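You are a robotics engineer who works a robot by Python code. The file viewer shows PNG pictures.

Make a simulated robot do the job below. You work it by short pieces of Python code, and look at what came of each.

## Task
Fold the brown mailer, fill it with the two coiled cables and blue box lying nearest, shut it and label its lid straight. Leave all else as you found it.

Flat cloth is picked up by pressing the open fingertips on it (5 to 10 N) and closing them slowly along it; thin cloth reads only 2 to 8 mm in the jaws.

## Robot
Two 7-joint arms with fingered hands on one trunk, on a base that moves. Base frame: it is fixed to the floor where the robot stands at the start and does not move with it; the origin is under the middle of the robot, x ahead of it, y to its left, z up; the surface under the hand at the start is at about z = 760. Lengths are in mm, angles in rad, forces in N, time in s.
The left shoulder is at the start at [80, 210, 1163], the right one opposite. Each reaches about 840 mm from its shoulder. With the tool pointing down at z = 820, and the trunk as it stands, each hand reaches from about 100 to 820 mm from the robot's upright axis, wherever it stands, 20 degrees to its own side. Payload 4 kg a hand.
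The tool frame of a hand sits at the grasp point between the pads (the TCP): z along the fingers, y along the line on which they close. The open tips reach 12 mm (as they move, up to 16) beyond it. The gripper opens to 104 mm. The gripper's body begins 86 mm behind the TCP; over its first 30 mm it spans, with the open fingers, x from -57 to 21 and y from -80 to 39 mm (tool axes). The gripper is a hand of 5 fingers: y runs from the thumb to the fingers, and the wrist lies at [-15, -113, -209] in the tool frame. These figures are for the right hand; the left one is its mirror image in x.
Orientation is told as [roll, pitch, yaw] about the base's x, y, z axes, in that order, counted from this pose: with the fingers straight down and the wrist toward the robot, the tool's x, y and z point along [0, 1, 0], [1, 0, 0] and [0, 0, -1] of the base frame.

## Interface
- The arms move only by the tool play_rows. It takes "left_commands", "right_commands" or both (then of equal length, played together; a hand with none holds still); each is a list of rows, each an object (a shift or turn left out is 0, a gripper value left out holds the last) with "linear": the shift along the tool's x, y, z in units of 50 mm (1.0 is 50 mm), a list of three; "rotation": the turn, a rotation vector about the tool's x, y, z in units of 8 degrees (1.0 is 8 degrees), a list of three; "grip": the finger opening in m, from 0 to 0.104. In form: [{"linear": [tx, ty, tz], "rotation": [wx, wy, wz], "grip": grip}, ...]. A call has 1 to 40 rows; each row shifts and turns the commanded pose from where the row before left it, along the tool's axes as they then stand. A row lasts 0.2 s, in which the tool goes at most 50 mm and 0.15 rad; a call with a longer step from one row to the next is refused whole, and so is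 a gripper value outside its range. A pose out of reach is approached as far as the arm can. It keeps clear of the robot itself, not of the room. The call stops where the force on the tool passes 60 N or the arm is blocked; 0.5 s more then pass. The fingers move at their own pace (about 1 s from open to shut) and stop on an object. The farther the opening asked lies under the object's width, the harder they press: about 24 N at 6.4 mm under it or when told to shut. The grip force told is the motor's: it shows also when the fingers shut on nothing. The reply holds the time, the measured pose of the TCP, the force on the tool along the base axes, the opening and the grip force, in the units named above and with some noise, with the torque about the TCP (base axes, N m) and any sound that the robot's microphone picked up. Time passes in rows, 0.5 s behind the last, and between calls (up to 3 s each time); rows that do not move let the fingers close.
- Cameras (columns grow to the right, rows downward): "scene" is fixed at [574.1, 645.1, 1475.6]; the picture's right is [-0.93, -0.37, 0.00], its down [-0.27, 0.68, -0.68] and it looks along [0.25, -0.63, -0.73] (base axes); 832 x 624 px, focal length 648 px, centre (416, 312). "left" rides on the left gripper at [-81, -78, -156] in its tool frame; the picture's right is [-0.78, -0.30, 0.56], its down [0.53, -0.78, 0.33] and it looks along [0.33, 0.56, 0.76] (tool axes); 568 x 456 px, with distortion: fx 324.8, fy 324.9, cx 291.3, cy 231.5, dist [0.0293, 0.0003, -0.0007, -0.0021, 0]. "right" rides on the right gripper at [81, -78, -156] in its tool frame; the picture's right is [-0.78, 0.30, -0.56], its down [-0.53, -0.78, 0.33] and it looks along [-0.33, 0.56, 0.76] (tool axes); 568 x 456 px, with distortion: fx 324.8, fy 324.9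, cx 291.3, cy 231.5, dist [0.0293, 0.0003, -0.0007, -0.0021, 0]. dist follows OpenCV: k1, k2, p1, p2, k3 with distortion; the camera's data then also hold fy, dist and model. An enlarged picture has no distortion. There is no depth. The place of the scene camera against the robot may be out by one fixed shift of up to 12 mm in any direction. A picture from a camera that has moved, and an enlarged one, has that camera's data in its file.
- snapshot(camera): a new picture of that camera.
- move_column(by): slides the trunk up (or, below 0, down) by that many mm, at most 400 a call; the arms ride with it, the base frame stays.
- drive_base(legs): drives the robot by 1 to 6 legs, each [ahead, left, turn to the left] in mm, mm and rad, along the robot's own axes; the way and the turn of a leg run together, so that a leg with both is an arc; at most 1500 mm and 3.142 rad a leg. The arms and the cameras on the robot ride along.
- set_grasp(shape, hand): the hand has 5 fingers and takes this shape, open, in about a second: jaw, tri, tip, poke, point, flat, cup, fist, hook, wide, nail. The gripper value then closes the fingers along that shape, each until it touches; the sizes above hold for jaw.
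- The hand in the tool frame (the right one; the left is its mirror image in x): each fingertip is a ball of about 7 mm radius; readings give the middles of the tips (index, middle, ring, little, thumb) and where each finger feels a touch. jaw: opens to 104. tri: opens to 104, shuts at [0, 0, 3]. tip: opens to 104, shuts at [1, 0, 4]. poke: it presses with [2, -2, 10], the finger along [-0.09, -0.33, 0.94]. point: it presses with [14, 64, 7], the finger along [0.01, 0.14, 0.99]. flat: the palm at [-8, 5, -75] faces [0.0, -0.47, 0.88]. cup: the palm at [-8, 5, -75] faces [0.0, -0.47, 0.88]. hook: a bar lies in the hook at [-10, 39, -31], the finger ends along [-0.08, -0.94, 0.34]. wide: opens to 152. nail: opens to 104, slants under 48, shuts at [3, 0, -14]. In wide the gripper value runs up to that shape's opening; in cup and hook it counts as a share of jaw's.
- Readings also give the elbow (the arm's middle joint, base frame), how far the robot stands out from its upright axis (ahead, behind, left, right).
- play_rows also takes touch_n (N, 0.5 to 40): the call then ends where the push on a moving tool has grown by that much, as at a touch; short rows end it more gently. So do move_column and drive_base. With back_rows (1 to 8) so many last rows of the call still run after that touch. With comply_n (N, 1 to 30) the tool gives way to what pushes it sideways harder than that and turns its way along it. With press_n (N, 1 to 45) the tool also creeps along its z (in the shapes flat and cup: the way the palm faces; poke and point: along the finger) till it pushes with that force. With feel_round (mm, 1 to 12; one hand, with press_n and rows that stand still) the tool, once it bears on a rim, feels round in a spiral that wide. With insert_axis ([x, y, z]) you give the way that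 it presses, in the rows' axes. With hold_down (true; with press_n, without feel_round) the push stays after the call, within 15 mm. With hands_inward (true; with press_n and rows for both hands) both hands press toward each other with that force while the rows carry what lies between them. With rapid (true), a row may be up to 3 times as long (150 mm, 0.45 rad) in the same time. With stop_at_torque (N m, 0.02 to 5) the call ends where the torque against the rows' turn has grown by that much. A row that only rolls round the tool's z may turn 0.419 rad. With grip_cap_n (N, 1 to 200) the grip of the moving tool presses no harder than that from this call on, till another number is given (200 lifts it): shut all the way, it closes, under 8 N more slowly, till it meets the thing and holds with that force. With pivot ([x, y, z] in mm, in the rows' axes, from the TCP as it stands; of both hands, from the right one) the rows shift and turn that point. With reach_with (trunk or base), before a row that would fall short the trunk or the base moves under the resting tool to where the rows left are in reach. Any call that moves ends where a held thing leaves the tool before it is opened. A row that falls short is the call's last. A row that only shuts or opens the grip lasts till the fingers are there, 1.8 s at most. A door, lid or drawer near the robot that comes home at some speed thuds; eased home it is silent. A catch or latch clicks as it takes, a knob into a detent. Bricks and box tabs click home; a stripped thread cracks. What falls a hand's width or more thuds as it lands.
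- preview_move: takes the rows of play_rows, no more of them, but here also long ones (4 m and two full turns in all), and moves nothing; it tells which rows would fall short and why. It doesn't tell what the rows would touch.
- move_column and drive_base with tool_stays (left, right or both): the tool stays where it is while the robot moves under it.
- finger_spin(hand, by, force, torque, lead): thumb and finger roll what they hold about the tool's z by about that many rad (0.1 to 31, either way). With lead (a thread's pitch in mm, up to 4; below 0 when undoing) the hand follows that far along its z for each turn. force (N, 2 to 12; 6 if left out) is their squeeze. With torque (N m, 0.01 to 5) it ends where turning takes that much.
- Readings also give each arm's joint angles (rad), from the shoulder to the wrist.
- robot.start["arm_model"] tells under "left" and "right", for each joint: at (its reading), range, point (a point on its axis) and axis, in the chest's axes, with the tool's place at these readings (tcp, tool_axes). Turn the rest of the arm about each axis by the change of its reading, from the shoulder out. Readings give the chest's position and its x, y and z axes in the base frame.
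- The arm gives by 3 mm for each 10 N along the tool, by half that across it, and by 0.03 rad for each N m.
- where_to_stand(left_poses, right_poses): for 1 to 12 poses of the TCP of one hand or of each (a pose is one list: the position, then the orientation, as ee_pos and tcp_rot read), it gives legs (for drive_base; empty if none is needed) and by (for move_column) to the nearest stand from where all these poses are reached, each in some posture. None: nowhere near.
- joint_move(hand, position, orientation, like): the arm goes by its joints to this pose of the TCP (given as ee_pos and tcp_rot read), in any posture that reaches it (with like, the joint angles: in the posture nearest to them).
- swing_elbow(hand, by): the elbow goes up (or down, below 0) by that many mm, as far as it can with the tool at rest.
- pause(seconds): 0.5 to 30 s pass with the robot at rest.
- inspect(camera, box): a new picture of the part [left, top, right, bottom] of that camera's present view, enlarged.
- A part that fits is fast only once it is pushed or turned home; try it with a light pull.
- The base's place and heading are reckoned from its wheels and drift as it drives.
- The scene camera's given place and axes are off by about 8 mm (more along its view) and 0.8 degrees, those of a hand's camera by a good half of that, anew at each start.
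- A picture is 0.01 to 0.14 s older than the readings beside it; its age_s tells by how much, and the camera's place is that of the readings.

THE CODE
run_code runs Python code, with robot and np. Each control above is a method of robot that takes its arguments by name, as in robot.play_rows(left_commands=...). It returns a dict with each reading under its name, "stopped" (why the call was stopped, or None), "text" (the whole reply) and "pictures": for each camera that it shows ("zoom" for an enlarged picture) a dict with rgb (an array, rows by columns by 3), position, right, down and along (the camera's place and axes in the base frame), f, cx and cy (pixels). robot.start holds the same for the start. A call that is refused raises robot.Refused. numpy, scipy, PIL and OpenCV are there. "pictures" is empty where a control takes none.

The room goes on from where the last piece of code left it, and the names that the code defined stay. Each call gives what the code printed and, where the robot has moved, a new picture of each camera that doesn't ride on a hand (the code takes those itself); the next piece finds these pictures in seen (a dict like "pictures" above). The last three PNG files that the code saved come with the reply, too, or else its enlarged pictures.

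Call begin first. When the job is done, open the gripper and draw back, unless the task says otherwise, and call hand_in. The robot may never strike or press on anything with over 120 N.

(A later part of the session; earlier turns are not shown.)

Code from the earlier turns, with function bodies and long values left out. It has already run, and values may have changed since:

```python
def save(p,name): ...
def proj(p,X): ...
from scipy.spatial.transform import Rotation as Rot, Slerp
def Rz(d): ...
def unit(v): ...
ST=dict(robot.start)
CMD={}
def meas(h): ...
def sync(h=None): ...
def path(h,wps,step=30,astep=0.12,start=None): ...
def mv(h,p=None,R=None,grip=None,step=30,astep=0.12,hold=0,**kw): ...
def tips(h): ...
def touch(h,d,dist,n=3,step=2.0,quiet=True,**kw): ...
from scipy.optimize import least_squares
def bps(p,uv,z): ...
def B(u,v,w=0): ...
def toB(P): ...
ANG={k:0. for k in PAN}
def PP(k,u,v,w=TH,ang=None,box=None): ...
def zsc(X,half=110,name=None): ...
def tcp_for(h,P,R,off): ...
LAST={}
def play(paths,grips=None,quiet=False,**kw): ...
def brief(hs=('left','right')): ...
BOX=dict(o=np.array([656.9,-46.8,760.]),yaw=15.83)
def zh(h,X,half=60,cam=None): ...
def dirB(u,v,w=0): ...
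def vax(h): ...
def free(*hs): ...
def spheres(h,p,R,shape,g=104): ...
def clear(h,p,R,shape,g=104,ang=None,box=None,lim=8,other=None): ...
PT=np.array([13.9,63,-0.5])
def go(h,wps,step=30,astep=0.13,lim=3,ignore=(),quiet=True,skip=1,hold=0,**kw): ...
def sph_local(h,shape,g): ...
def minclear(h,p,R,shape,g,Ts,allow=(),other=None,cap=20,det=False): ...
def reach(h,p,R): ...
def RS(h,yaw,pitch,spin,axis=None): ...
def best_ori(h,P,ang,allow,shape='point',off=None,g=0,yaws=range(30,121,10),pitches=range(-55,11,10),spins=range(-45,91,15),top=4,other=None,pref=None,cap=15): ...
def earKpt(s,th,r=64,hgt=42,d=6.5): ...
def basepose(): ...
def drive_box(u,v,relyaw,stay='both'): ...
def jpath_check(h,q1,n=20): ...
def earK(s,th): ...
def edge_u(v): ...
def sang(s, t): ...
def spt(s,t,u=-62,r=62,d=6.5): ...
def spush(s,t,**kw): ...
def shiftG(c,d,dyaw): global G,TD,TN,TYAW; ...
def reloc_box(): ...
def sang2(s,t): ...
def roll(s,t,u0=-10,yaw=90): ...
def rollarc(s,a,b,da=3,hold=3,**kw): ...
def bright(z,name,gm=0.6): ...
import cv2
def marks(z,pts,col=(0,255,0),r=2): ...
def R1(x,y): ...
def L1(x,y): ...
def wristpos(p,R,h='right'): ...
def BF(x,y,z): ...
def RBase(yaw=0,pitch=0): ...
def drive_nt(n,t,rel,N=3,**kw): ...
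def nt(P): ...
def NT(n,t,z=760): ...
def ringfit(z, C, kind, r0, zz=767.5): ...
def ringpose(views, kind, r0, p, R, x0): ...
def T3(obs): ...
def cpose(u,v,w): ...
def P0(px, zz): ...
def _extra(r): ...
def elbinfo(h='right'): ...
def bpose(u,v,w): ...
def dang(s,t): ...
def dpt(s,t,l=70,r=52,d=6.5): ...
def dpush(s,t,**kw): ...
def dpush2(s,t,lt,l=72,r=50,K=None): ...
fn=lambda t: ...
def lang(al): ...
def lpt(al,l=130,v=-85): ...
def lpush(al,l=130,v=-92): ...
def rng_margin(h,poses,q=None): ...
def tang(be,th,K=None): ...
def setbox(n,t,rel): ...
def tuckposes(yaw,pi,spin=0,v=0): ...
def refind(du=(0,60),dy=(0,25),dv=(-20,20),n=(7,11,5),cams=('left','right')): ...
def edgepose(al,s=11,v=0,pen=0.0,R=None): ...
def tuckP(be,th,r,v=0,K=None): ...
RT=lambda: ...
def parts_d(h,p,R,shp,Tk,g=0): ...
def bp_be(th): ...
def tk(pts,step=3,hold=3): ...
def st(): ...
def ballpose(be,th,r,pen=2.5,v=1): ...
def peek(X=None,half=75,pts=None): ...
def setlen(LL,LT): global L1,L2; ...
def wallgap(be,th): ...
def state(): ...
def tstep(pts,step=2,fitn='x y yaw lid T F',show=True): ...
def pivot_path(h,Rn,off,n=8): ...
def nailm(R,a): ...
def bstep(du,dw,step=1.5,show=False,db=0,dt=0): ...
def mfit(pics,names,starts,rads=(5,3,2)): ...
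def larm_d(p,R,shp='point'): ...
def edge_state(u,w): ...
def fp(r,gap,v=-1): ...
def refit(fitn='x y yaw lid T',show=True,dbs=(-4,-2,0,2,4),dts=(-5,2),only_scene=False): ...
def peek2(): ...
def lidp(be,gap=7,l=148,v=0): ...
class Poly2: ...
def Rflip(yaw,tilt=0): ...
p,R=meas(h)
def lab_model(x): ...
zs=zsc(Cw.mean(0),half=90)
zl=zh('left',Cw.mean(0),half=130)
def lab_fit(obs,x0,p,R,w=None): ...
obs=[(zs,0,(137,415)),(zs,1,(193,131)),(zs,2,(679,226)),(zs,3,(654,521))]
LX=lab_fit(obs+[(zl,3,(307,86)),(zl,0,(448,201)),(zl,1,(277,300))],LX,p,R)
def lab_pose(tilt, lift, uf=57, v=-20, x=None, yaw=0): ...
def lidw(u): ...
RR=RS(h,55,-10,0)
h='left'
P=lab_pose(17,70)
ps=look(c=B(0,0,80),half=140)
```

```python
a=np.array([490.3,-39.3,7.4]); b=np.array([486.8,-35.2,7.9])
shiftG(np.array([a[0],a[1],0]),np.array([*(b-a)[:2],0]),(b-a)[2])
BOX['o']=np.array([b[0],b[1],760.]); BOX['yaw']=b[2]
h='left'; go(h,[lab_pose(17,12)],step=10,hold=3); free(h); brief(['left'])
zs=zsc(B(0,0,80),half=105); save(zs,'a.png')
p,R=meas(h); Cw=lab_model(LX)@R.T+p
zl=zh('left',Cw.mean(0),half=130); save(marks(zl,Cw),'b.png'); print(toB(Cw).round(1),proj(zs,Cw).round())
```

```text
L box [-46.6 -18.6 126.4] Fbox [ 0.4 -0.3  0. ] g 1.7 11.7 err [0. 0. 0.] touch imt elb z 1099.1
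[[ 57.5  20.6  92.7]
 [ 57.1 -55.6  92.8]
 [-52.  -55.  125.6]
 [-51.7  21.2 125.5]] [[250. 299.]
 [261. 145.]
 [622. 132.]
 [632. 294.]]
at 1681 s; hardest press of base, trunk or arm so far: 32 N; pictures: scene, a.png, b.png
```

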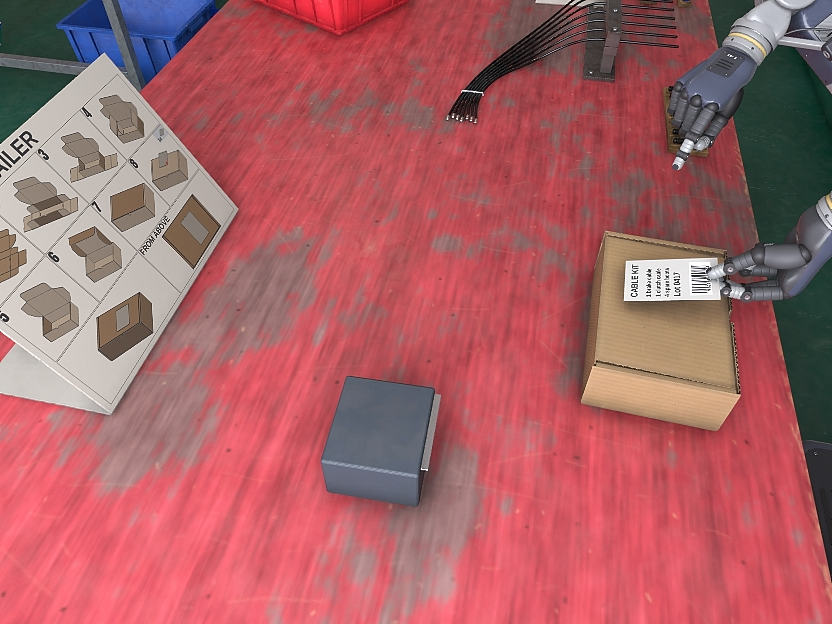

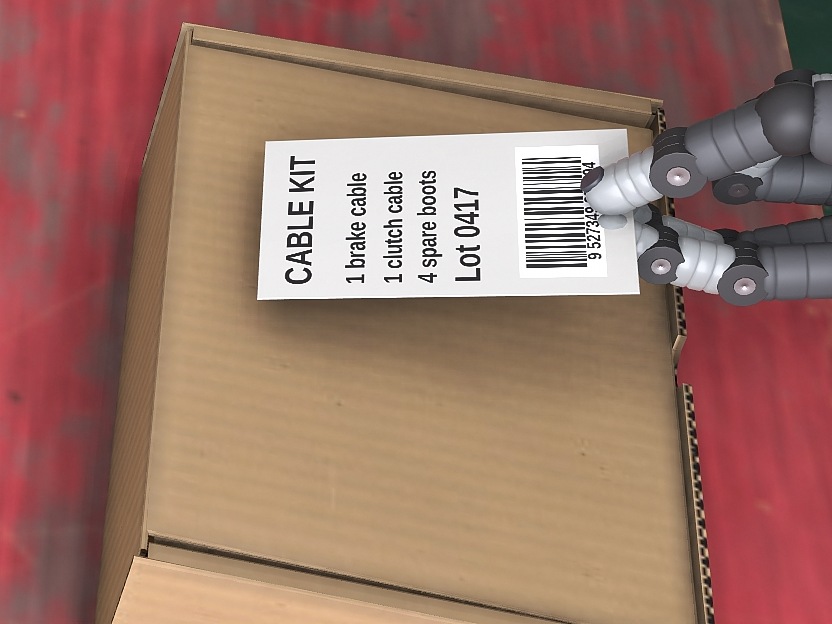

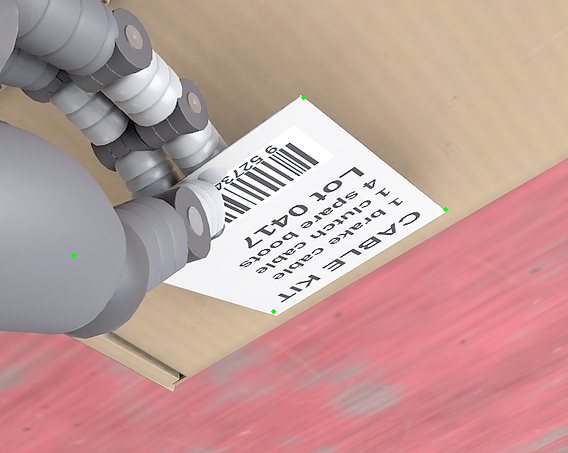

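```python
def edge_line(z,a,b,half=6,n=40,sign=0,trim=0.08):
    g=cv2.GaussianBlur(cv2.cvtColor(z['rgb'],cv2.COLOR_RGB2GRAY).astype(np.float32),(0,0),0.8)
    a=np.array(a,float);b=np.array(b,float); d=unit(b-a); nn=np.array([-d[1],d[0]]); s=np.arange(-half,half+.01,0.25); pts=[]
    for f in np.linspace(trim,1-trim,n):
        Q=(a+(b-a)*f+s[:,None]*nn).astype(np.float32); v=cv2.remap(g,Q[:,0:1],Q[:,1:2],cv2.INTER_CUBIC).ravel(); gr=np.gradient(v); gr=np.abs(gr) if sign==0 else gr*sign
        pts.append(Q[gr.argmax()])
    pts=np.array(pts); vx,vy,x0,y0=cv2.fitLine(pts.astype(np.float32),cv2.DIST_HUBER,0.3,0.01,0.01).ravel()
    for it in range(2):
        e=np.abs((pts-[x0,y0])@[-vy,vx]); k=e<max(0.6,np.percentile(e,60)); vx,vy,x0,y0=cv2.fitLine(pts[k].astype(np.float32),cv2.DIST_L2,0,0.01,0.01).ravel()
    return np.cross([x0,y0,1],[x0+vx,y0+vy,1])
def quad(z,c,**kw):
    L=[edge_line(z,c[i],c[(i+1)%4],**kw) for i in range(4)]; X=[np.cross(L[i-1],L[i]) for i in range(4)]; return np.array([x[:2]/x[2] for x in X])
cq=quad(zs,[(257,300),(265,141),(626,129),(639,294)],half=4); print(cq.round(1))
LM=np.array([[57,38.1,0],[57,-38.1,0],[-56.8,-38.1,0],[-56.8,38.1,0]])
def lab_pnp(z,cq,zprior=None,idx=(0,1,2,3)):
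    idx=list(idx)
    def Cs(x): return LM@Rot.from_euler('ZYX',x[3:],degrees=True).as_matrix().T+x[:3]
    def f(x):
        C=Cs(x); e=(proj(z,BOX['o']+C[idx]@Rz(BOX['yaw']).T)-cq[idx]).ravel()
        return np.r_[e,[] if zprior is None else [(C[:2,2].mean()-zprior)*1.0]]
    s=least_squares(f,[0,-20,105,0,15,0]); return s.x.round(2),Cs(s.x).round(1),np.abs(s.fun).max().round(2)
print(*lab_pnp(zs,cq),sep='\n'); print(*lab_pnp(zs,cq,92.7),sep='\n')
zw=zsc(B(0,0,80),half=130); save(zw,'a.png')
print(toB(bps(zs,np.array([(183,23),(663,100),(134,556)],float),841.5)).round(1))
print(toB(bps(zs,np.array([(192,43),(148,533)],float),841.5)).round(1))
```

```text
[[256.7 299. ]
 [265.2 141. ]
 [625.9 128.2]
 [639.3 293.8]]
[  1.35 -16.78 110.93   0.39  16.16  -0.93]
[[ 55.7  21.7  94.5]
 [ 56.5 -54.5  95.7]
 [-52.8 -55.2 127.3]
 [-53.6  20.9 126.1]]
0.06
[  0.86 -18.6  109.27   0.36  16.23  -1.09]
[[ 55.2  19.8  92.6]
 [ 56.  -56.3  94. ]
 [-53.2 -57.  125.8]
 [-54.1  19.2 124.4]]
0.66
[[  86.1 -127.8   81.5]
 [ -84.2 -129.4   81.5]
 [  84.7  128.3   81.5]]
[[  82.2 -117.3   81.5]
 [  81.2  118.2   81.5]]
at 1681 s; hardest press of base, trunk or arm so far: 32 N; pictures: a.png
```

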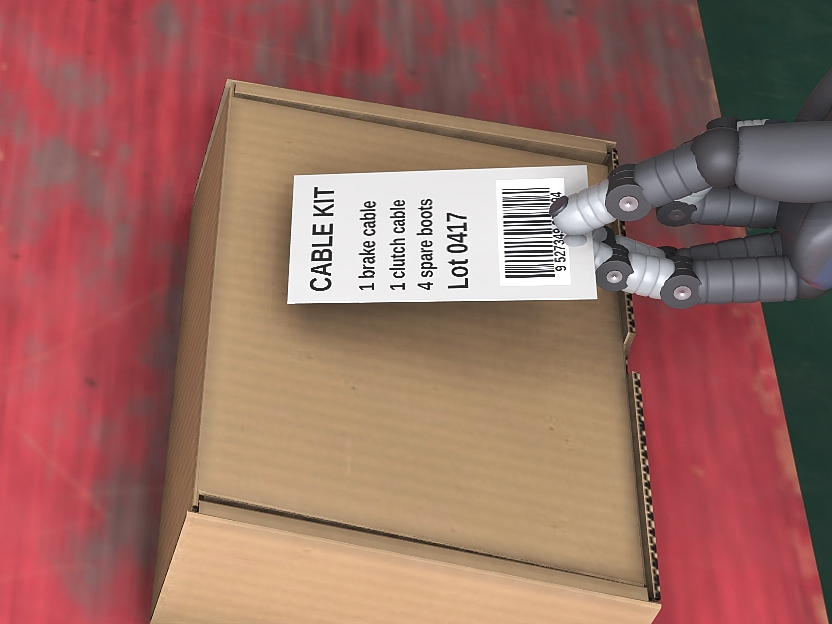

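```python
h='left'
p,R=CMD[h]; far=(lab_model(LX)[0]+lab_model(LX)[1])/2; Pf=p+R@far
Rn=Rot.from_rotvec(dirB(1,0,0)*np.radians(1.0)).as_matrix()@R
mv(h,Pf+dirB(1.4,-2.8,-5)-Rn@far,Rn,step=2,hold=3); 
Ltouch=(CMD[h][0]+[0,0,-8],CMD[h][1])
def lab_d(p,R):
    N,P,r=spheres('right',p,R,'point',0); Q=toB(P); k=(N!='iD')&(Q[:,0]>-60)&(Q[:,0]<65)&(np.abs(Q[:,1]+20)<48)
    return round(((Q[k,2]-(81+(57-Q[k,0])*np.tan(np.radians(17))))*0.95-r[k]).min()) if k.any() else 99
for ori in [(55,-10,0),(70,-10,0),(70,0,0),(85,0,0),(85,-10,0),(85,-10,20),(100,-10,0)]:
    R=RS('right',*ori); p=tcp_for('right',B(44,-20,92),R,PT)
    print(ori,round(reach('right',p,R)),lab_d(p,R),clear('right',p,R,'point',0,lim=10,other=('left',*Ltouch,'tri',10)),larm_d(p,R),rng_margin('right',path('right',[(p+[0,0,50],R),(p,R)],40,0.2)))
```

```text
L box [-45.5 -21.7 121.1] Fbox [-0.2 -0.  -0.2] g 1.7 12.1 err [-0.4  0.3 -0.3] touch imt elb z 1100.1
(55, -10, 0) 454 8 {'iD-lid': 4, 'cam-OTHER.wrist': 17} [(51, 'cam'), (308, 'cam')] (np.float64(0.24), np.float64(0.0), 912, array([-0.17,  0.61,  0.18,  1.3 ,  0.54, -1.38, -0.9 ]))
(70, -10, 0) 502 9 {'iD-lid': 4} [(94, 'cam'), (351, 'cam')] (np.float64(0.22), np.float64(0.0), 929, array([-0.07,  0.77,  0.13,  1.03,  0.67, -1.49, -1.18]))
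(70, 0, 0) 507 11 {'iD-lid': 4} [(76, 'cam'), (325, 'cam')] (np.float64(0.21), np.float64(0.0), 931, array([-0.09,  0.85,  0.05,  1.01,  0.54, -1.56, -1.06]))
(85, 0, 0) 552 11 {'iD-lid': 4} [(117, 'cam'), (354, 'palm')] (np.float64(0.19), np.float64(0.0), 936, array([-0.06,  1.03,  0.02,  0.69,  0.62, -1.59, -1.36]))
(85, -10, 0) 555 9 {'iD-lid': 4} [(139, 'cam'), (367, 'palm')] (np.float64(0.2), np.float64(0.0), 934, array([-0.03,  0.98,  0.11,  0.66,  0.73, -1.56, -1.47]))
(85, -10, 20) 525 9 {'iD-lid': 4} [(104, 'cam'), (356, 'cam')] (np.float64(0.2), np.float64(0.0), 931, array([-0.06,  0.85,  0.16,  0.89,  0.67, -1.55, -1.08]))
(100, -10, 0) 608 10 {'iD-lid': 4} [(183, 'cam'), (375, 'palm')] (np.float64(0.03), np.float64(7.5), 939, array([-0.01,  1.3 ,  0.11,  0.06,  0.7 , -1.52, -1.82]))
at 1682 s; hardest press of base, trunk or arm so far: 32 N; pictures: scene
```

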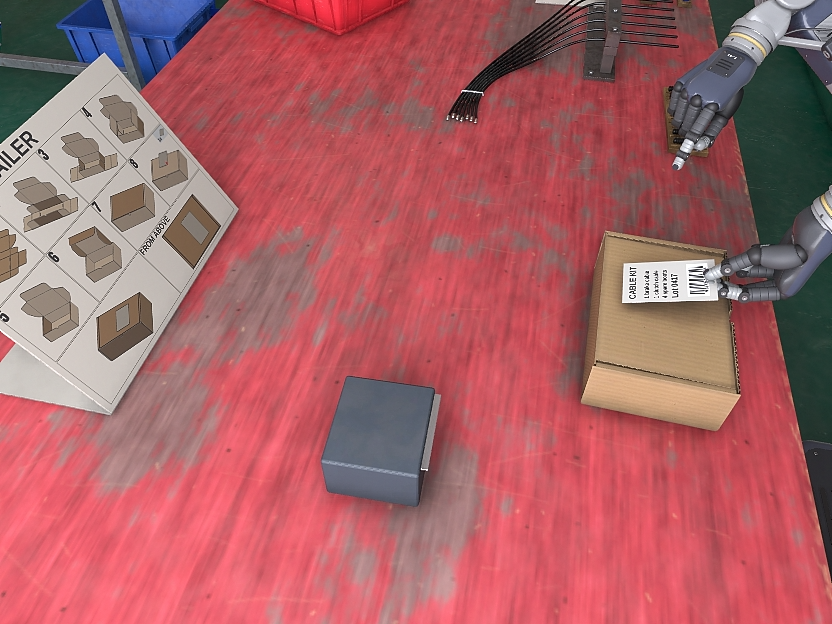

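```python
RR=RS('right',75,-12,0)
go('right',[(tcp_for('right',B(44,-100,150),RR,PT),RR),(tcp_for('right',B(44,-22,125),RR,PT),RR)],step=20,hold=2); elbinfo('right'); brief()
def lab_meas(guess=None,zprior=None,half=75):
    z=zsc(B(0,-20,95),half=half)
    if guess is None:
        p,R=meas('left'); guess=lab_model(LX)@R.T+p+dirB(-1.5,0.5,1)
    c0=proj(z,guess); cq=quad(z,quad(z,c0,half=16,sign=0,trim=0.03),half=4,trim=0.03)
    x,C,e=lab_pnp(z,cq,zprior); print('pose',x,'res',e,'far',C[:2].mean(0).round(1),'corners',C.tolist())
    im=z['rgb'].copy(); cv2.polylines(im,[cq.round().astype(np.int32)],True,(0,255,0),1); save(im,'a.png'); return x,C
x,C=lab_meas()
```

```text
right q [-0.049, 0.853, 0.129, 0.991, 0.728, -1.58, -1.225] elbow [ -98. -336.] 959 chest 1169 reach 511
L box [-45.5 -21.4 121.1] Fbox [-0.2 -0.   0.1] g 1.7 12.0 err [-0.4  0.6 -0.3] touch imt elb z 1100.1
R box [ 40.6 -83.  113.7] Fbox [ 0.1  0.2 -0.4] g 96.4 0.0 err [-1.2  1.9  2.3] touch - elb z 959.2
pose [  2.59 -18.61 105.3    1.23  16.47   0.15] res 0.11 far [ 57.2 -17.4  89.1] corners [[56.5, 20.6, 89.2], [58.0, -55.5, 89.0], [-51.1, -57.9, 121.3], [-52.7, 18.3, 121.5]]
at 1686 s; hardest press of base, trunk or arm so far: 32 N; pictures: scene, a.png
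```

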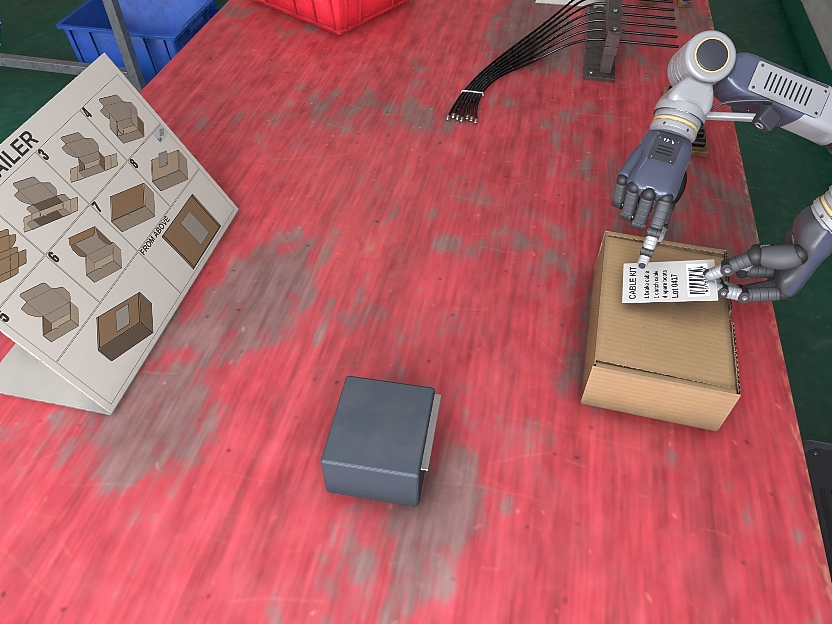

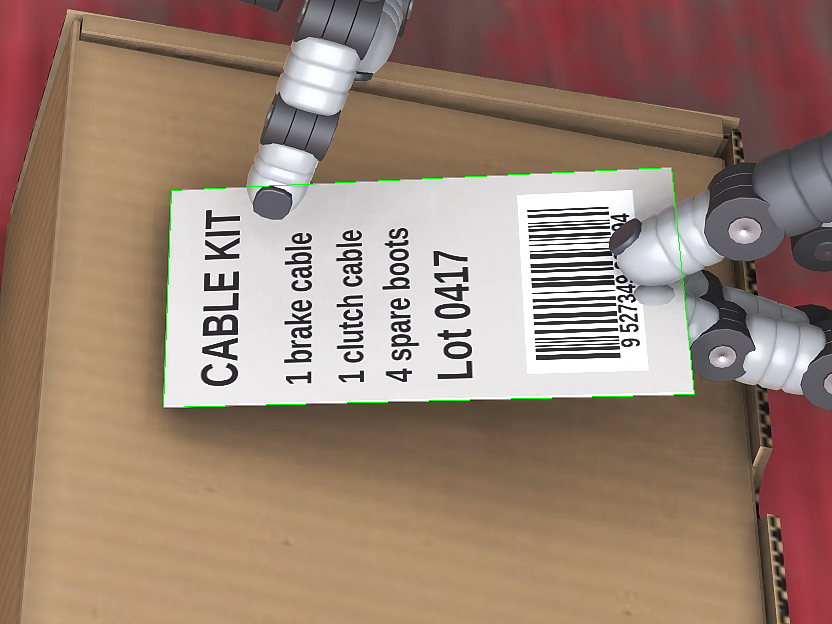

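```python
h='left'
def lab_move(d,yaw=0,roll=0,hold=3):
    p,R=CMD['left']; far=(lab_model(LX)[0]+lab_model(LX)[1])/2; Pf=p+R@far
    Rn=Rz(yaw)@Rot.from_rotvec(dirB(1,0,0)*np.radians(roll)).as_matrix()@R
    mv('left',Pf+dirB(*d)-Rn@far,Rn,step=1.5,hold=hold,quiet=True); print('  tcp',toB(meas('left')[0]).round(1),np.round(LAST.get('left_mean force',0),1))
lab_move((0,-1.5,-3.5),yaw=-0.9); x,C=lab_meas()
```

```text
tcp [-44.8 -21.4 118. ] [-0.1 -0.2 -0.1]
pose [  3.32 -19.45 102.23   0.97  16.63   1.66] res 0.18 far [ 58.  -18.5  86. ] corners [[57.6, 19.6, 87.0], [58.3, -56.6, 84.9], [-50.8, -58.5, 117.4], [-51.4, 17.7, 119.5]]
at 1687 s; hardest press of base, trunk or arm so far: 32 N; pictures: scene, a.png
```

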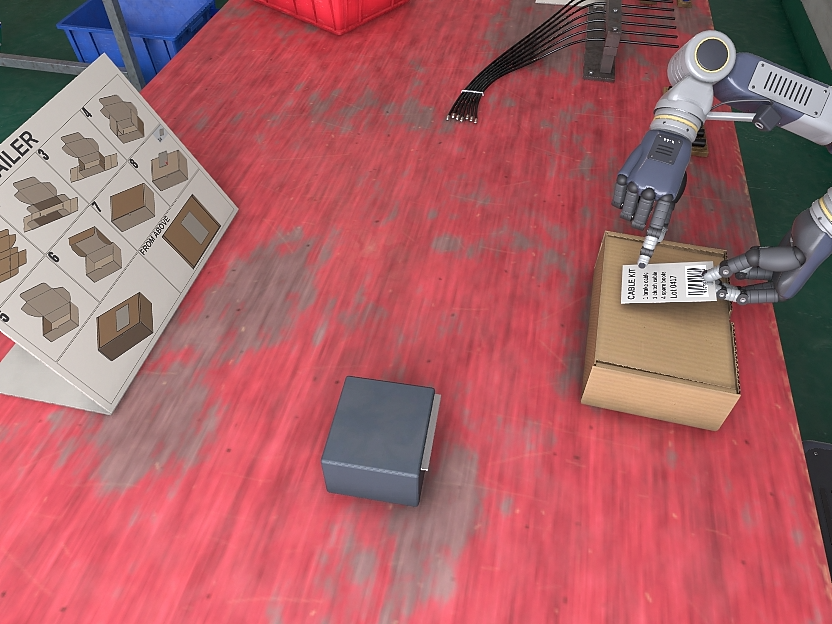

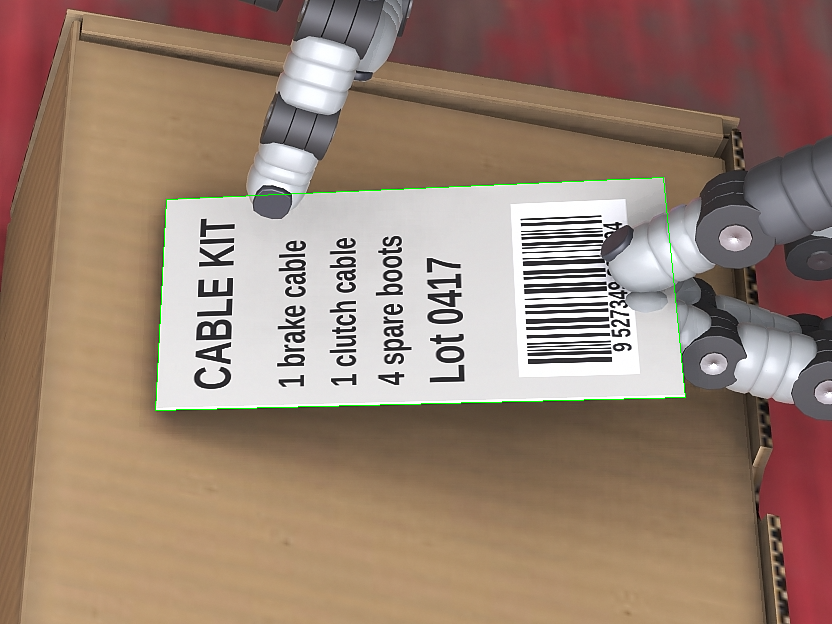

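```python
lab_move((-0.7,-0.8,-2.0),yaw=-0.6,roll=-0.8); x,C=lab_meas()
lab_move((0,0,-2.5)); x,C=lab_meas()
lab_move((0,0,-2.0)); x,C=lab_meas()
```

```text
tcp [-45.5 -22.3 116.2] [-0.1 -0.1  0.3]
pose [  1.97 -19.8  100.14  -0.15  16.57   0.82] res 0.1 far [ 56.6 -19.9  83.9] corners [[56.9, 18.2, 84.4], [56.3, -58.0, 83.4], [-52.7, -57.8, 115.8], [-52.2, 18.4, 116.9]]
  tcp [-45.9 -21.9 112.9] [ 0.2 -0.4  0.1]
pose [  2.01 -19.77  97.43  -0.14  16.39   0.8 ] res 0.1 far [ 56.6 -19.9  81.4] corners [[56.9, 18.2, 81.9], [56.4, -58.0, 80.8], [-52.7, -57.7, 112.9], [-52.2, 18.5, 114.0]]
  tcp [-44.4 -23.1 110.8] [-0.2 -0.2  0.4]
pose [  3.1  -20.23  96.44  -0.58  15.8   -0.01] res 0.02 far [ 58.  -20.8  80.9] corners [[58.3, 17.3, 80.9], [57.6, -58.9, 80.9], [-51.9, -57.8, 111.9], [-51.2, 18.4, 111.9]]
at 1690 s; hardest press of base, trunk or arm so far: 32 N; pictures: scene, a.png
```

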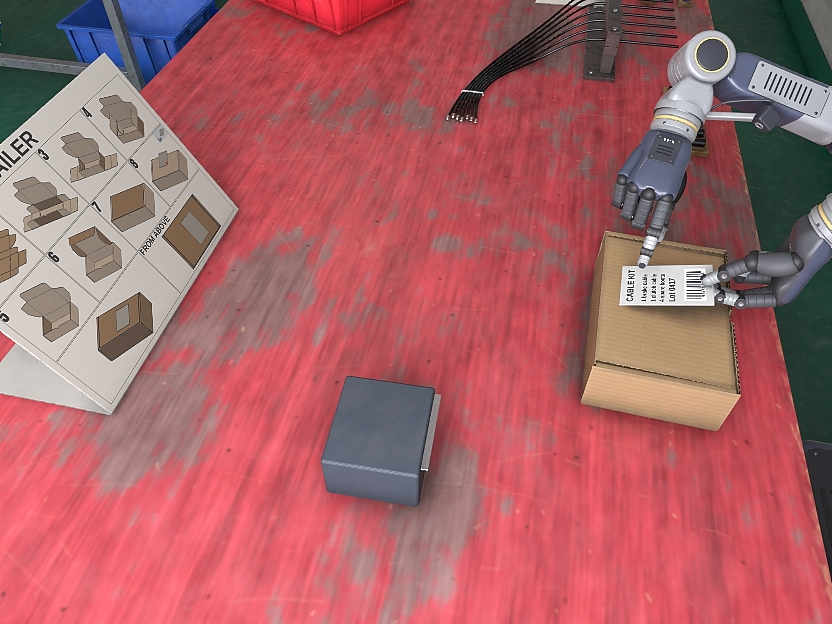

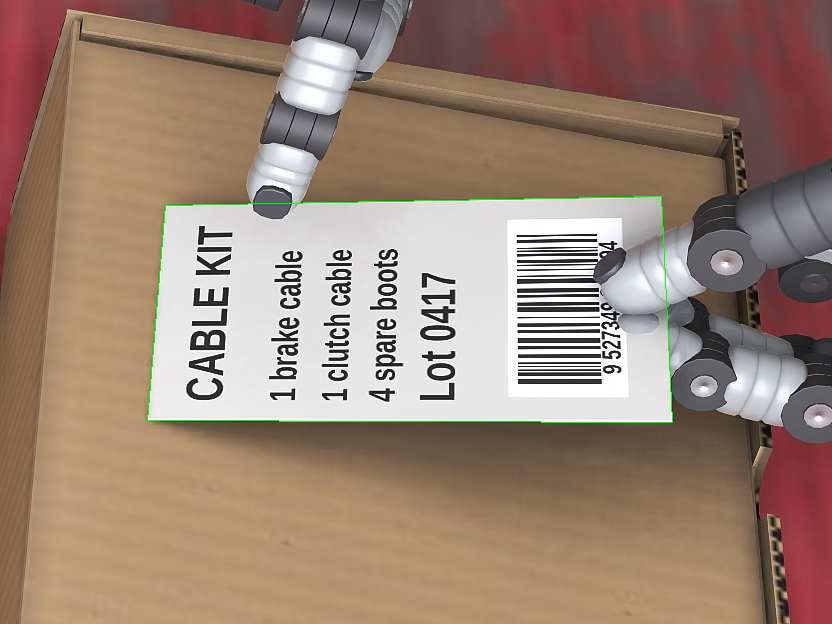

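```python
lab_move((-0.4,0.3,0.3),yaw=0.8); x,C=lab_meas(BOX['o']+C@Rz(BOX['yaw']).T)
h='right'; p=tcp_for(h,B(46,-21,101),RR,PT); mv(h,p,RR,step=6,hold=3,quiet=True); print(toB(tips(h)[0]).round(1))
x,C=lab_meas(BOX['o']+C@Rz(BOX['yaw']).T)
```

```text
tcp [-45.2 -21.7 112.1] [-0.1 -0.1 -0.1]
pose [  2.06 -20.38  96.96   0.    16.15  -0.24] res 0.03 far [ 56.8 -20.4  81.1] corners [[56.8, 17.7, 80.9], [56.9, -58.5, 81.3], [-52.5, -58.5, 112.9], [-52.5, 17.7, 112.6]]
[ 46.4 -20.8 102.4]
pose [  1.98 -20.55  96.85   0.05  16.17  -0.12] res 0.14 far [ 56.8 -20.5  81. ] corners [[56.7, 17.6, 80.9], [56.8, -58.6, 81.0], [-52.5, -58.7, 112.7], [-52.6, 17.5, 112.6]]
at 1693 s; hardest press of base, trunk or arm so far: 32 N; pictures: scene, a.png
```

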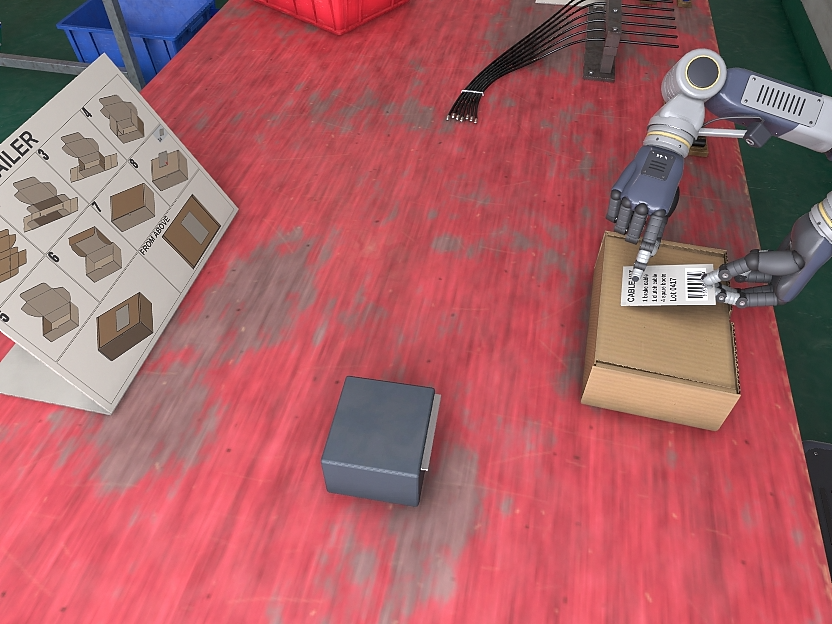

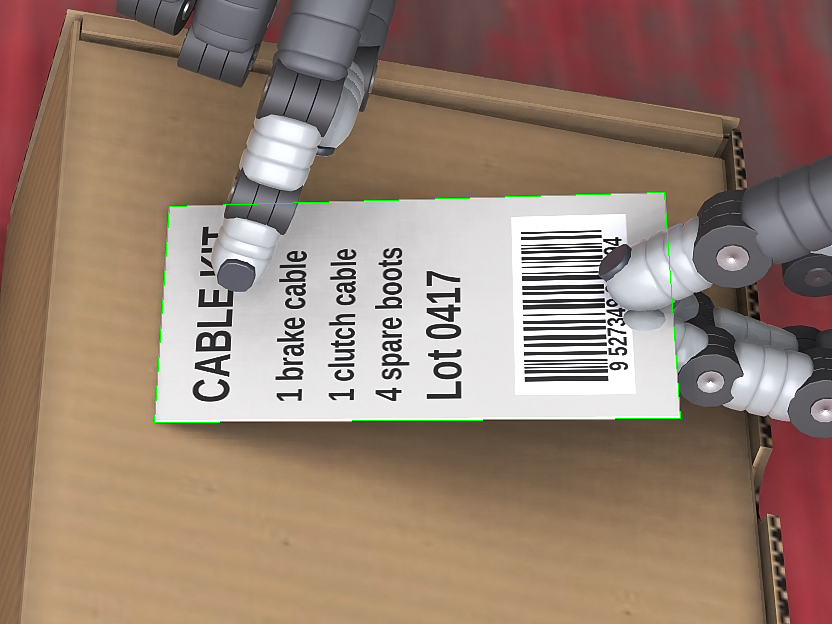

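```python
h='right'
touch(h,[0,0,-1],16,n=1.2,step=1.2); print(toB(tips(h)[0]).round(1))
play({h:[CMD[h]]*8},press_n=3,hold_down=True,insert_axis=vax(h)); print(toB(tips(h)[0]).round(1))
x,C=lab_meas(BOX['o']+C@Rz(BOX['yaw']).T)
play({'left':[CMD['left']]*5},{'left':[4,7,10,10,10]}); print(ST['left_fingertips'],LAST['left_touch'],np.round(ST['right_force'],1))
x,C=lab_meas(BOX['o']+C@Rz(BOX['yaw']).T)
```

```text
STOP: stopped in row 13 (right hand): the force on the tool changed by as much as was asked; the
[ 45.5 -18.5  91. ]
R box [ 44.5 -81.6  76.2] Fbox [ 0.1 -0.3  2.4] g 0.0 0.1 err [0. 0. 0.] touch i elb z 950.1
[ 46.7 -18.5  89.9]
pose [  1.86 -20.75  96.64   0.18  16.19   0.08] res 0.05 far [ 56.6 -20.6  80.8] corners [[56.5, 17.5, 80.8], [56.7, -58.7, 80.7], [-52.6, -59.0, 112.4], [-52.8, 17.2, 112.5]]
L box [-45.3 -21.7 112.4] Fbox [-0.2  0.1  0.1] g 7.8 0.1 err [0.9 0.7 0.7] touch m elb z 1093.2
[[-8.2, 10.3, 4.6], [8.4, 8.9, 3.6], [25.3, -3.7, -66.0], [36.8, -6.4, -71.0], [-1.5, -8.2, 2.1]] [None, [9.1, 44.3, -23.0], None, None, None] [ 0.1 -0.4  3.3]
pose [  1.64 -20.69  95.89   0.08  15.43   0.11] res 0.19 far [ 56.6 -20.6  80.8] corners [[56.6, 17.5, 80.8], [56.6, -58.7, 80.7], [-53.1, -58.9, 110.9], [-53.1, 17.3, 111.1]]
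at 1699 s; hardest press of base, trunk or arm so far: 32 N; pictures: scene, a.png
```

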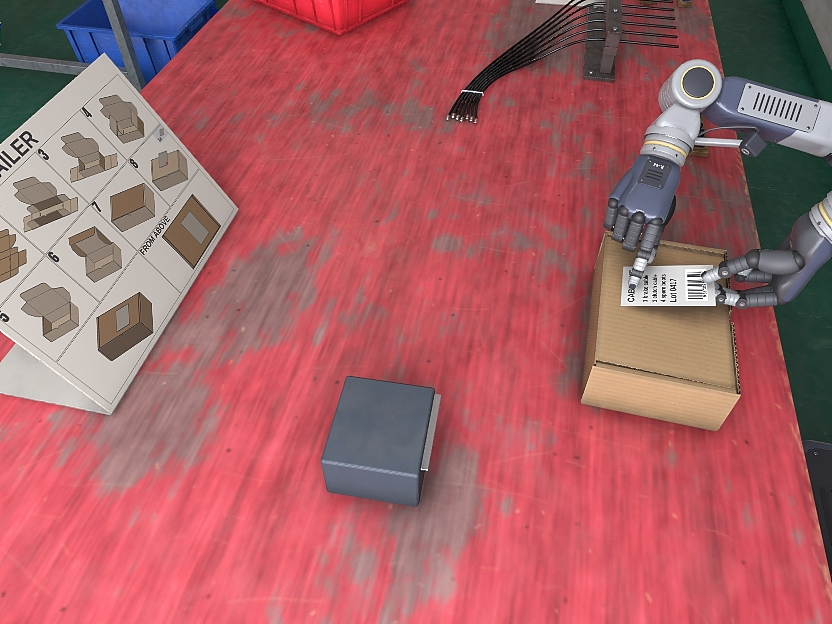

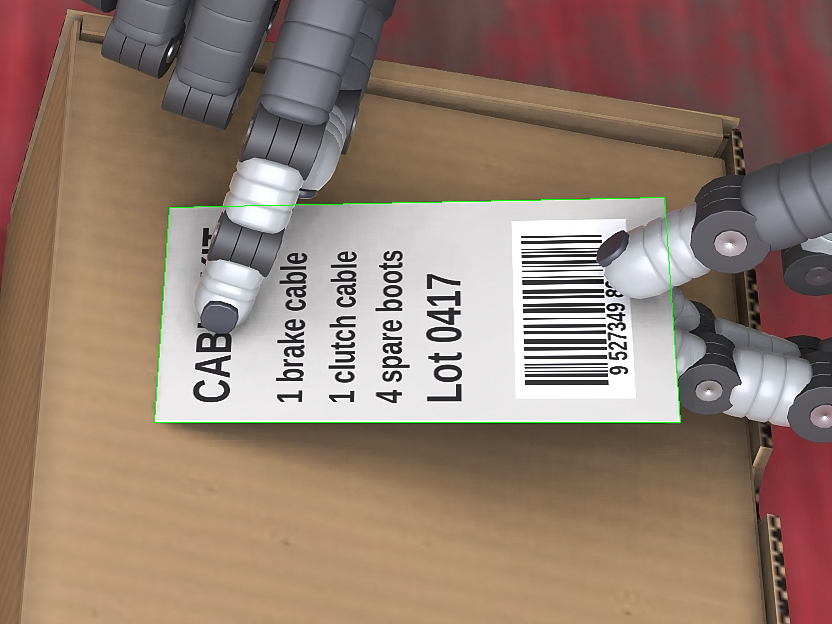

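```python
h='left'; p,R=CMD[h]
P=path(h,[(p+dirB(-1,0,2),R),(p+dirB(-14,0,1),R),(p+dirB(-30,0,1),R)],step=1.2); play({h:P+[P[-1]]*3}); print(LAST['left_touch'],np.round(ST['right_force'],1),toB(tips('right')[0]).round(1))
flat=np.array([B(56.8,17.6,81),B(56.8,-58.6,81),B(-57,-58.6,77.2),B(-57,17.6,77.2)])
x,C=lab_meas(flat)
```

```text
L box [-77.7 -22.9 113.4] Fbox [ 0.1 -0.3 -0. ] g 9.6 0.0 err [-1.3 -0.9  0.7] touch - elb z 1090.4
Traceback (most recent call last):
  File "code285", line 2, in <module>
    P=path(h,[(p+dirB(-1,0,2),R),(p+dirB(-14,0,1),R),(p+dirB(-30,0,1),R)],step=1.2); play({h:P+[P[-1]]*3}); print(LAST['left_touch'],np.round(ST['right_force'],1),toB(tips('right')[0]).round(1))
                                                                                                                  ~~~~^^^^^^^^^^^^^^
KeyError: 'left_touch'
at 1706 s; hardest press of base, trunk or arm so far: 32 N; pictures: scene
```

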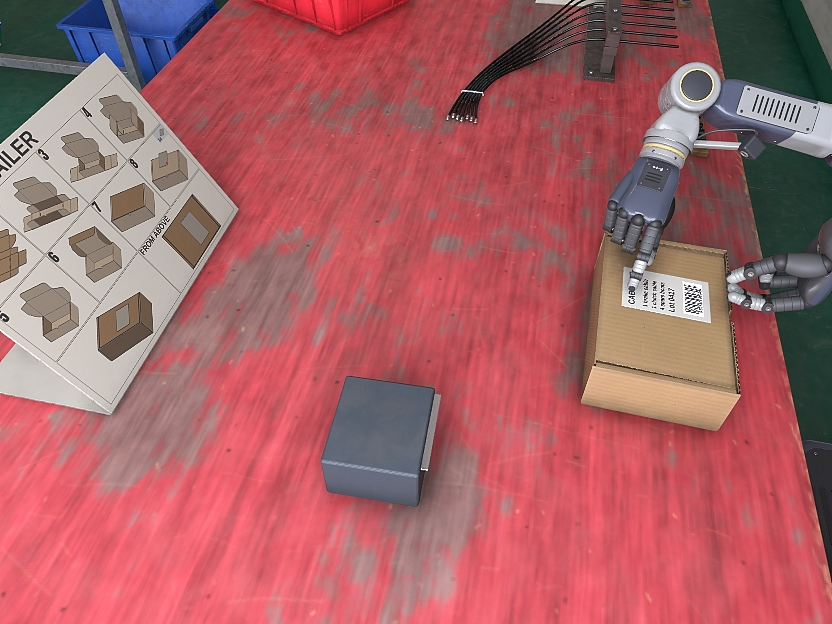

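```python
h='left'; p,R=CMD[h]
mv(h,p+dirB(-25,30,60),R,step=12,hold=1); print(np.round(ST['right_force'],1),toB(tips('right')[0]).round(1))
flat=np.array([B(56.8,17.6,81),B(56.8,-58.6,81),B(-57,-58.6,77.2),B(-57,17.6,77.2)])
x,C=lab_meas(flat)
```

```text
L box [-99.1   6.5 174.8] Fbox [-0.5 -0.2 -0.8] g 9.6 0.0 err [ 2.3 -1.   2.1] touch - elb z 1114.9
[0.7 0.3 4.2] [ 46.4 -18.7  85. ]
pose [ -1.28 -21.25  79.31   0.46  -1.43   0.18] res 0.05 far [ 55.7 -20.8  80.8] corners [[55.4, 17.3, 80.9], [56.0, -58.9, 80.6], [-57.7, -59.8, 77.8], [-58.4, 16.4, 78.0]]
at 1708 s; hardest press of base, trunk or arm so far: 32 N; pictures: scene, a.png
```

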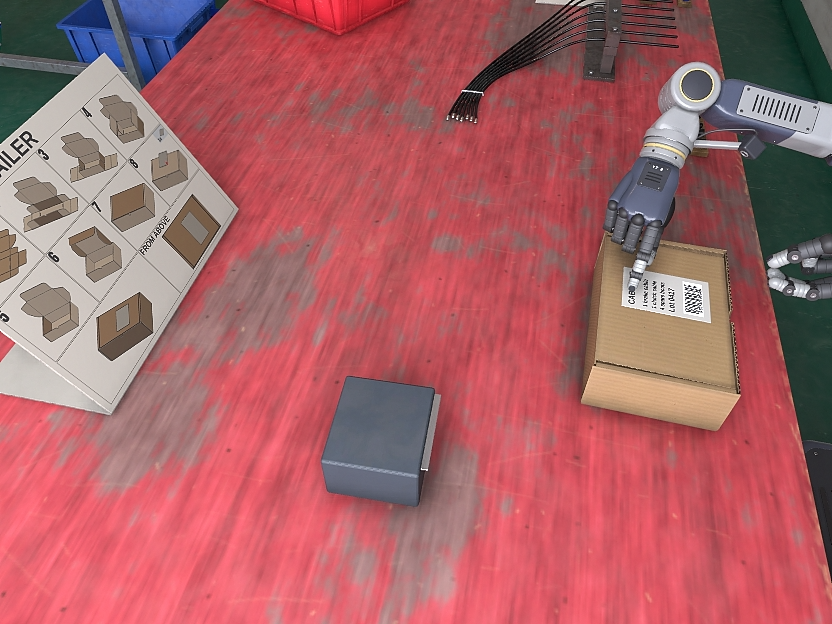

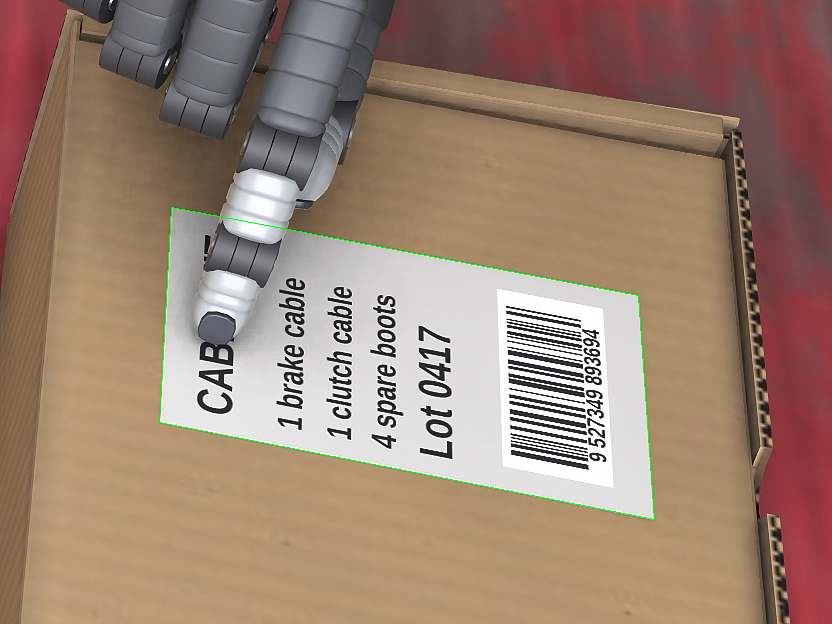

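```python
h='right'
play({h:[CMD[h]]*8},press_n=9,insert_axis=vax(h)); free(h)
sync(h); mv(h,CMD[h][0]+[0,0,20],RR,step=4,hold=1,quiet=True)
def dab(u,v,F=9):
    p=tcp_for(h,B(u,v-2,lidw(u)+7+7),RR,PT)
    go(h,[(np.r_[CMD[h][0][:2],p[2]+5],RR),(p+[0,0,5],RR),(p,RR)],step=15,hold=1,ignore=('iD-lid','iD-T','iM-lid'))
    touch(h,[0,0,-1],16,n=1.5,step=1.5); play({h:[CMD[h]]*8},press_n=F,insert_axis=vax(h),quiet=True)
    print((u,v),toB(tips(h)[0]).round(1),np.round(LAST.get('right_mean force'),1))
    sync(h); mv(h,CMD[h][0]+[0,0,18],RR,step=4,hold=1,quiet=True)
dab(-1,-21,10)
x,C=lab_meas(flat)
```

```text
R box [ 44.3 -81.7  69.4] Fbox [-0.7 -1.   7.1] g 0.1 0.0 err [0. 0. 0.] touch i elb z 953.0
  ! right off by [-0.7  1.5 -4.9]
  STOP: stopped in row 4 (right hand): the force on the tool changed by as much as was asked; the 
(-1, -21) [ -0.1 -22.4  83.2] [-0.6 -1.4  7.6]
pose [ -1.28 -21.3   79.27   0.46  -1.53   0.17] res 0.1 far [ 55.7 -20.8  80.8] corners [[55.4, 17.3, 80.9], [56.0, -58.9, 80.7], [-57.7, -59.8, 77.6], [-58.4, 16.3, 77.9]]
at 1718 s; hardest press of base, trunk or arm so far: 32 N; pictures: scene, a.png
```

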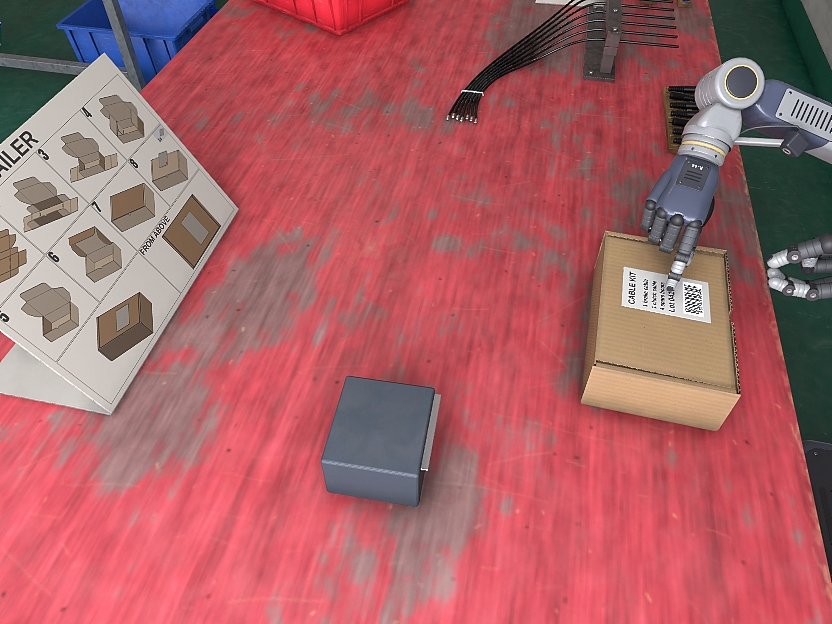

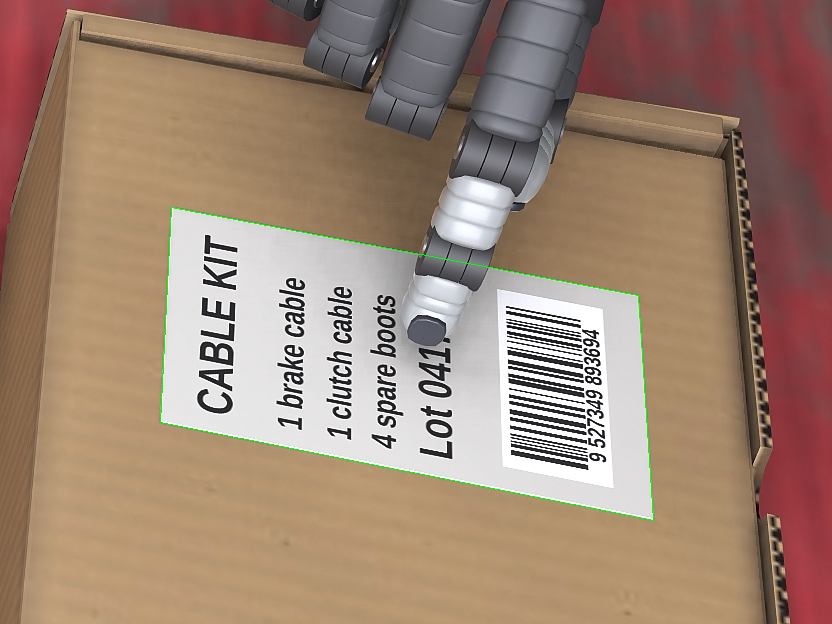

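```python
p,R=CMD['left']; go('left',[(p+dirB(20,170,30),R)],hold=1)
h='right'; free(h); sync(h); mv(h,CMD[h][0]+[0,0,10],RR,step=5,hold=2,quiet=True); print(toB(tips(h)[0]).round(1),(meas(h)[0]-CMD[h][0]).round(1))
def dab(u,v,F=9):
    p=tcp_for(h,B(u,v-1,lidw(u)+7+11),RR,PT)
    go(h,[(np.r_[CMD[h][0][:2],p[2]+8],RR),(p+[0,0,8],RR),(p,RR)],step=15,hold=1,ignore=('iD-lid','iD-T','iM-lid'))
    touch(h,[0,0,-1],20,n=1.5,step=1.5); play({h:[CMD[h]]*8},press_n=F,insert_axis=vax(h),quiet=True)
    print((u,v),toB(tips(h)[0]).round(1),np.round(LAST.get('right_mean force'),1))
    sync(h); mv(h,CMD[h][0]+[0,0,24],RR,step=4,hold=1,quiet=True)
for u,v in [(-46,-21),(-46,6),(-46,-48),(-1,-48),(44,-48),(44,6),(-1,6)]: dab(u,v,9)
x,C=lab_meas(flat)
```

```text
[ -2.1 -22.8 103.9] [-1.4 -0.8 -0.8]
  STOP: stopped in row 10 (right hand): the force on the tool changed by as much as was asked; the
(-46, -21) [-47.  -20.1  81.9] [-0.5 -1.1  6.2]
  ! right off by [-1.1 -1.7 -6.2]
  STOP: stopped in row 5 (right hand): the force on the tool changed by as much as was asked; the 
(-46, 6) [-46.1   5.   81.9] [-0.3 -1.8  6.4]
  ! right off by [ 0.3 -1.6 -4.9]
  STOP: stopped in row 7 (right hand): the force on the tool changed by as much as was asked; the 
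(-46, -48) [-44.8 -49.9  81.8] [-0.1 -1.5  6.5]
  ! right off by [-0.7  1.5 -4.7]
  STOP: stopped in row 7 (right hand): the force on the tool changed by as much as was asked; the 
(-1, -48) [  0.6 -47.6  81.8] [-0.2 -0.9  6.3]
  ! right off by [-1.2  1.  -6.1]
  STOP: stopped in row 6 (right hand): the force on the tool changed by as much as was asked; the 
(44, -48) [ 44.2 -47.3  86.4] [ 0.  -1.4  6.3]
  ! right off by [-0.6  0.3 -7.2]
  STOP: stopped in row 4 (right hand): the force on the tool changed by as much as was asked; the 
(44, 6) [43.8  6.6 81.8] [-0.2 -0.9  6.4]
  ! right off by [-0.8 -0.5 -4.9]
  STOP: stopped in row 7 (right hand): the force on the tool changed by as much as was asked; the 
(-1, 6) [-0.7  5.  84.2] [-0.8 -1.1  6.4]
pose [ -1.24 -21.18  79.33   0.48  -1.56   0.18] res 0.12 far [ 55.8 -20.7  80.9] corners [[55.4, 17.4, 81.0], [56.1, -58.8, 80.8], [-57.7, -59.8, 77.7], [-58.3, 16.4, 77.9]]
at 1770 s; hardest press of base, trunk or arm so far: 32 N; pictures: scene, a.png
```

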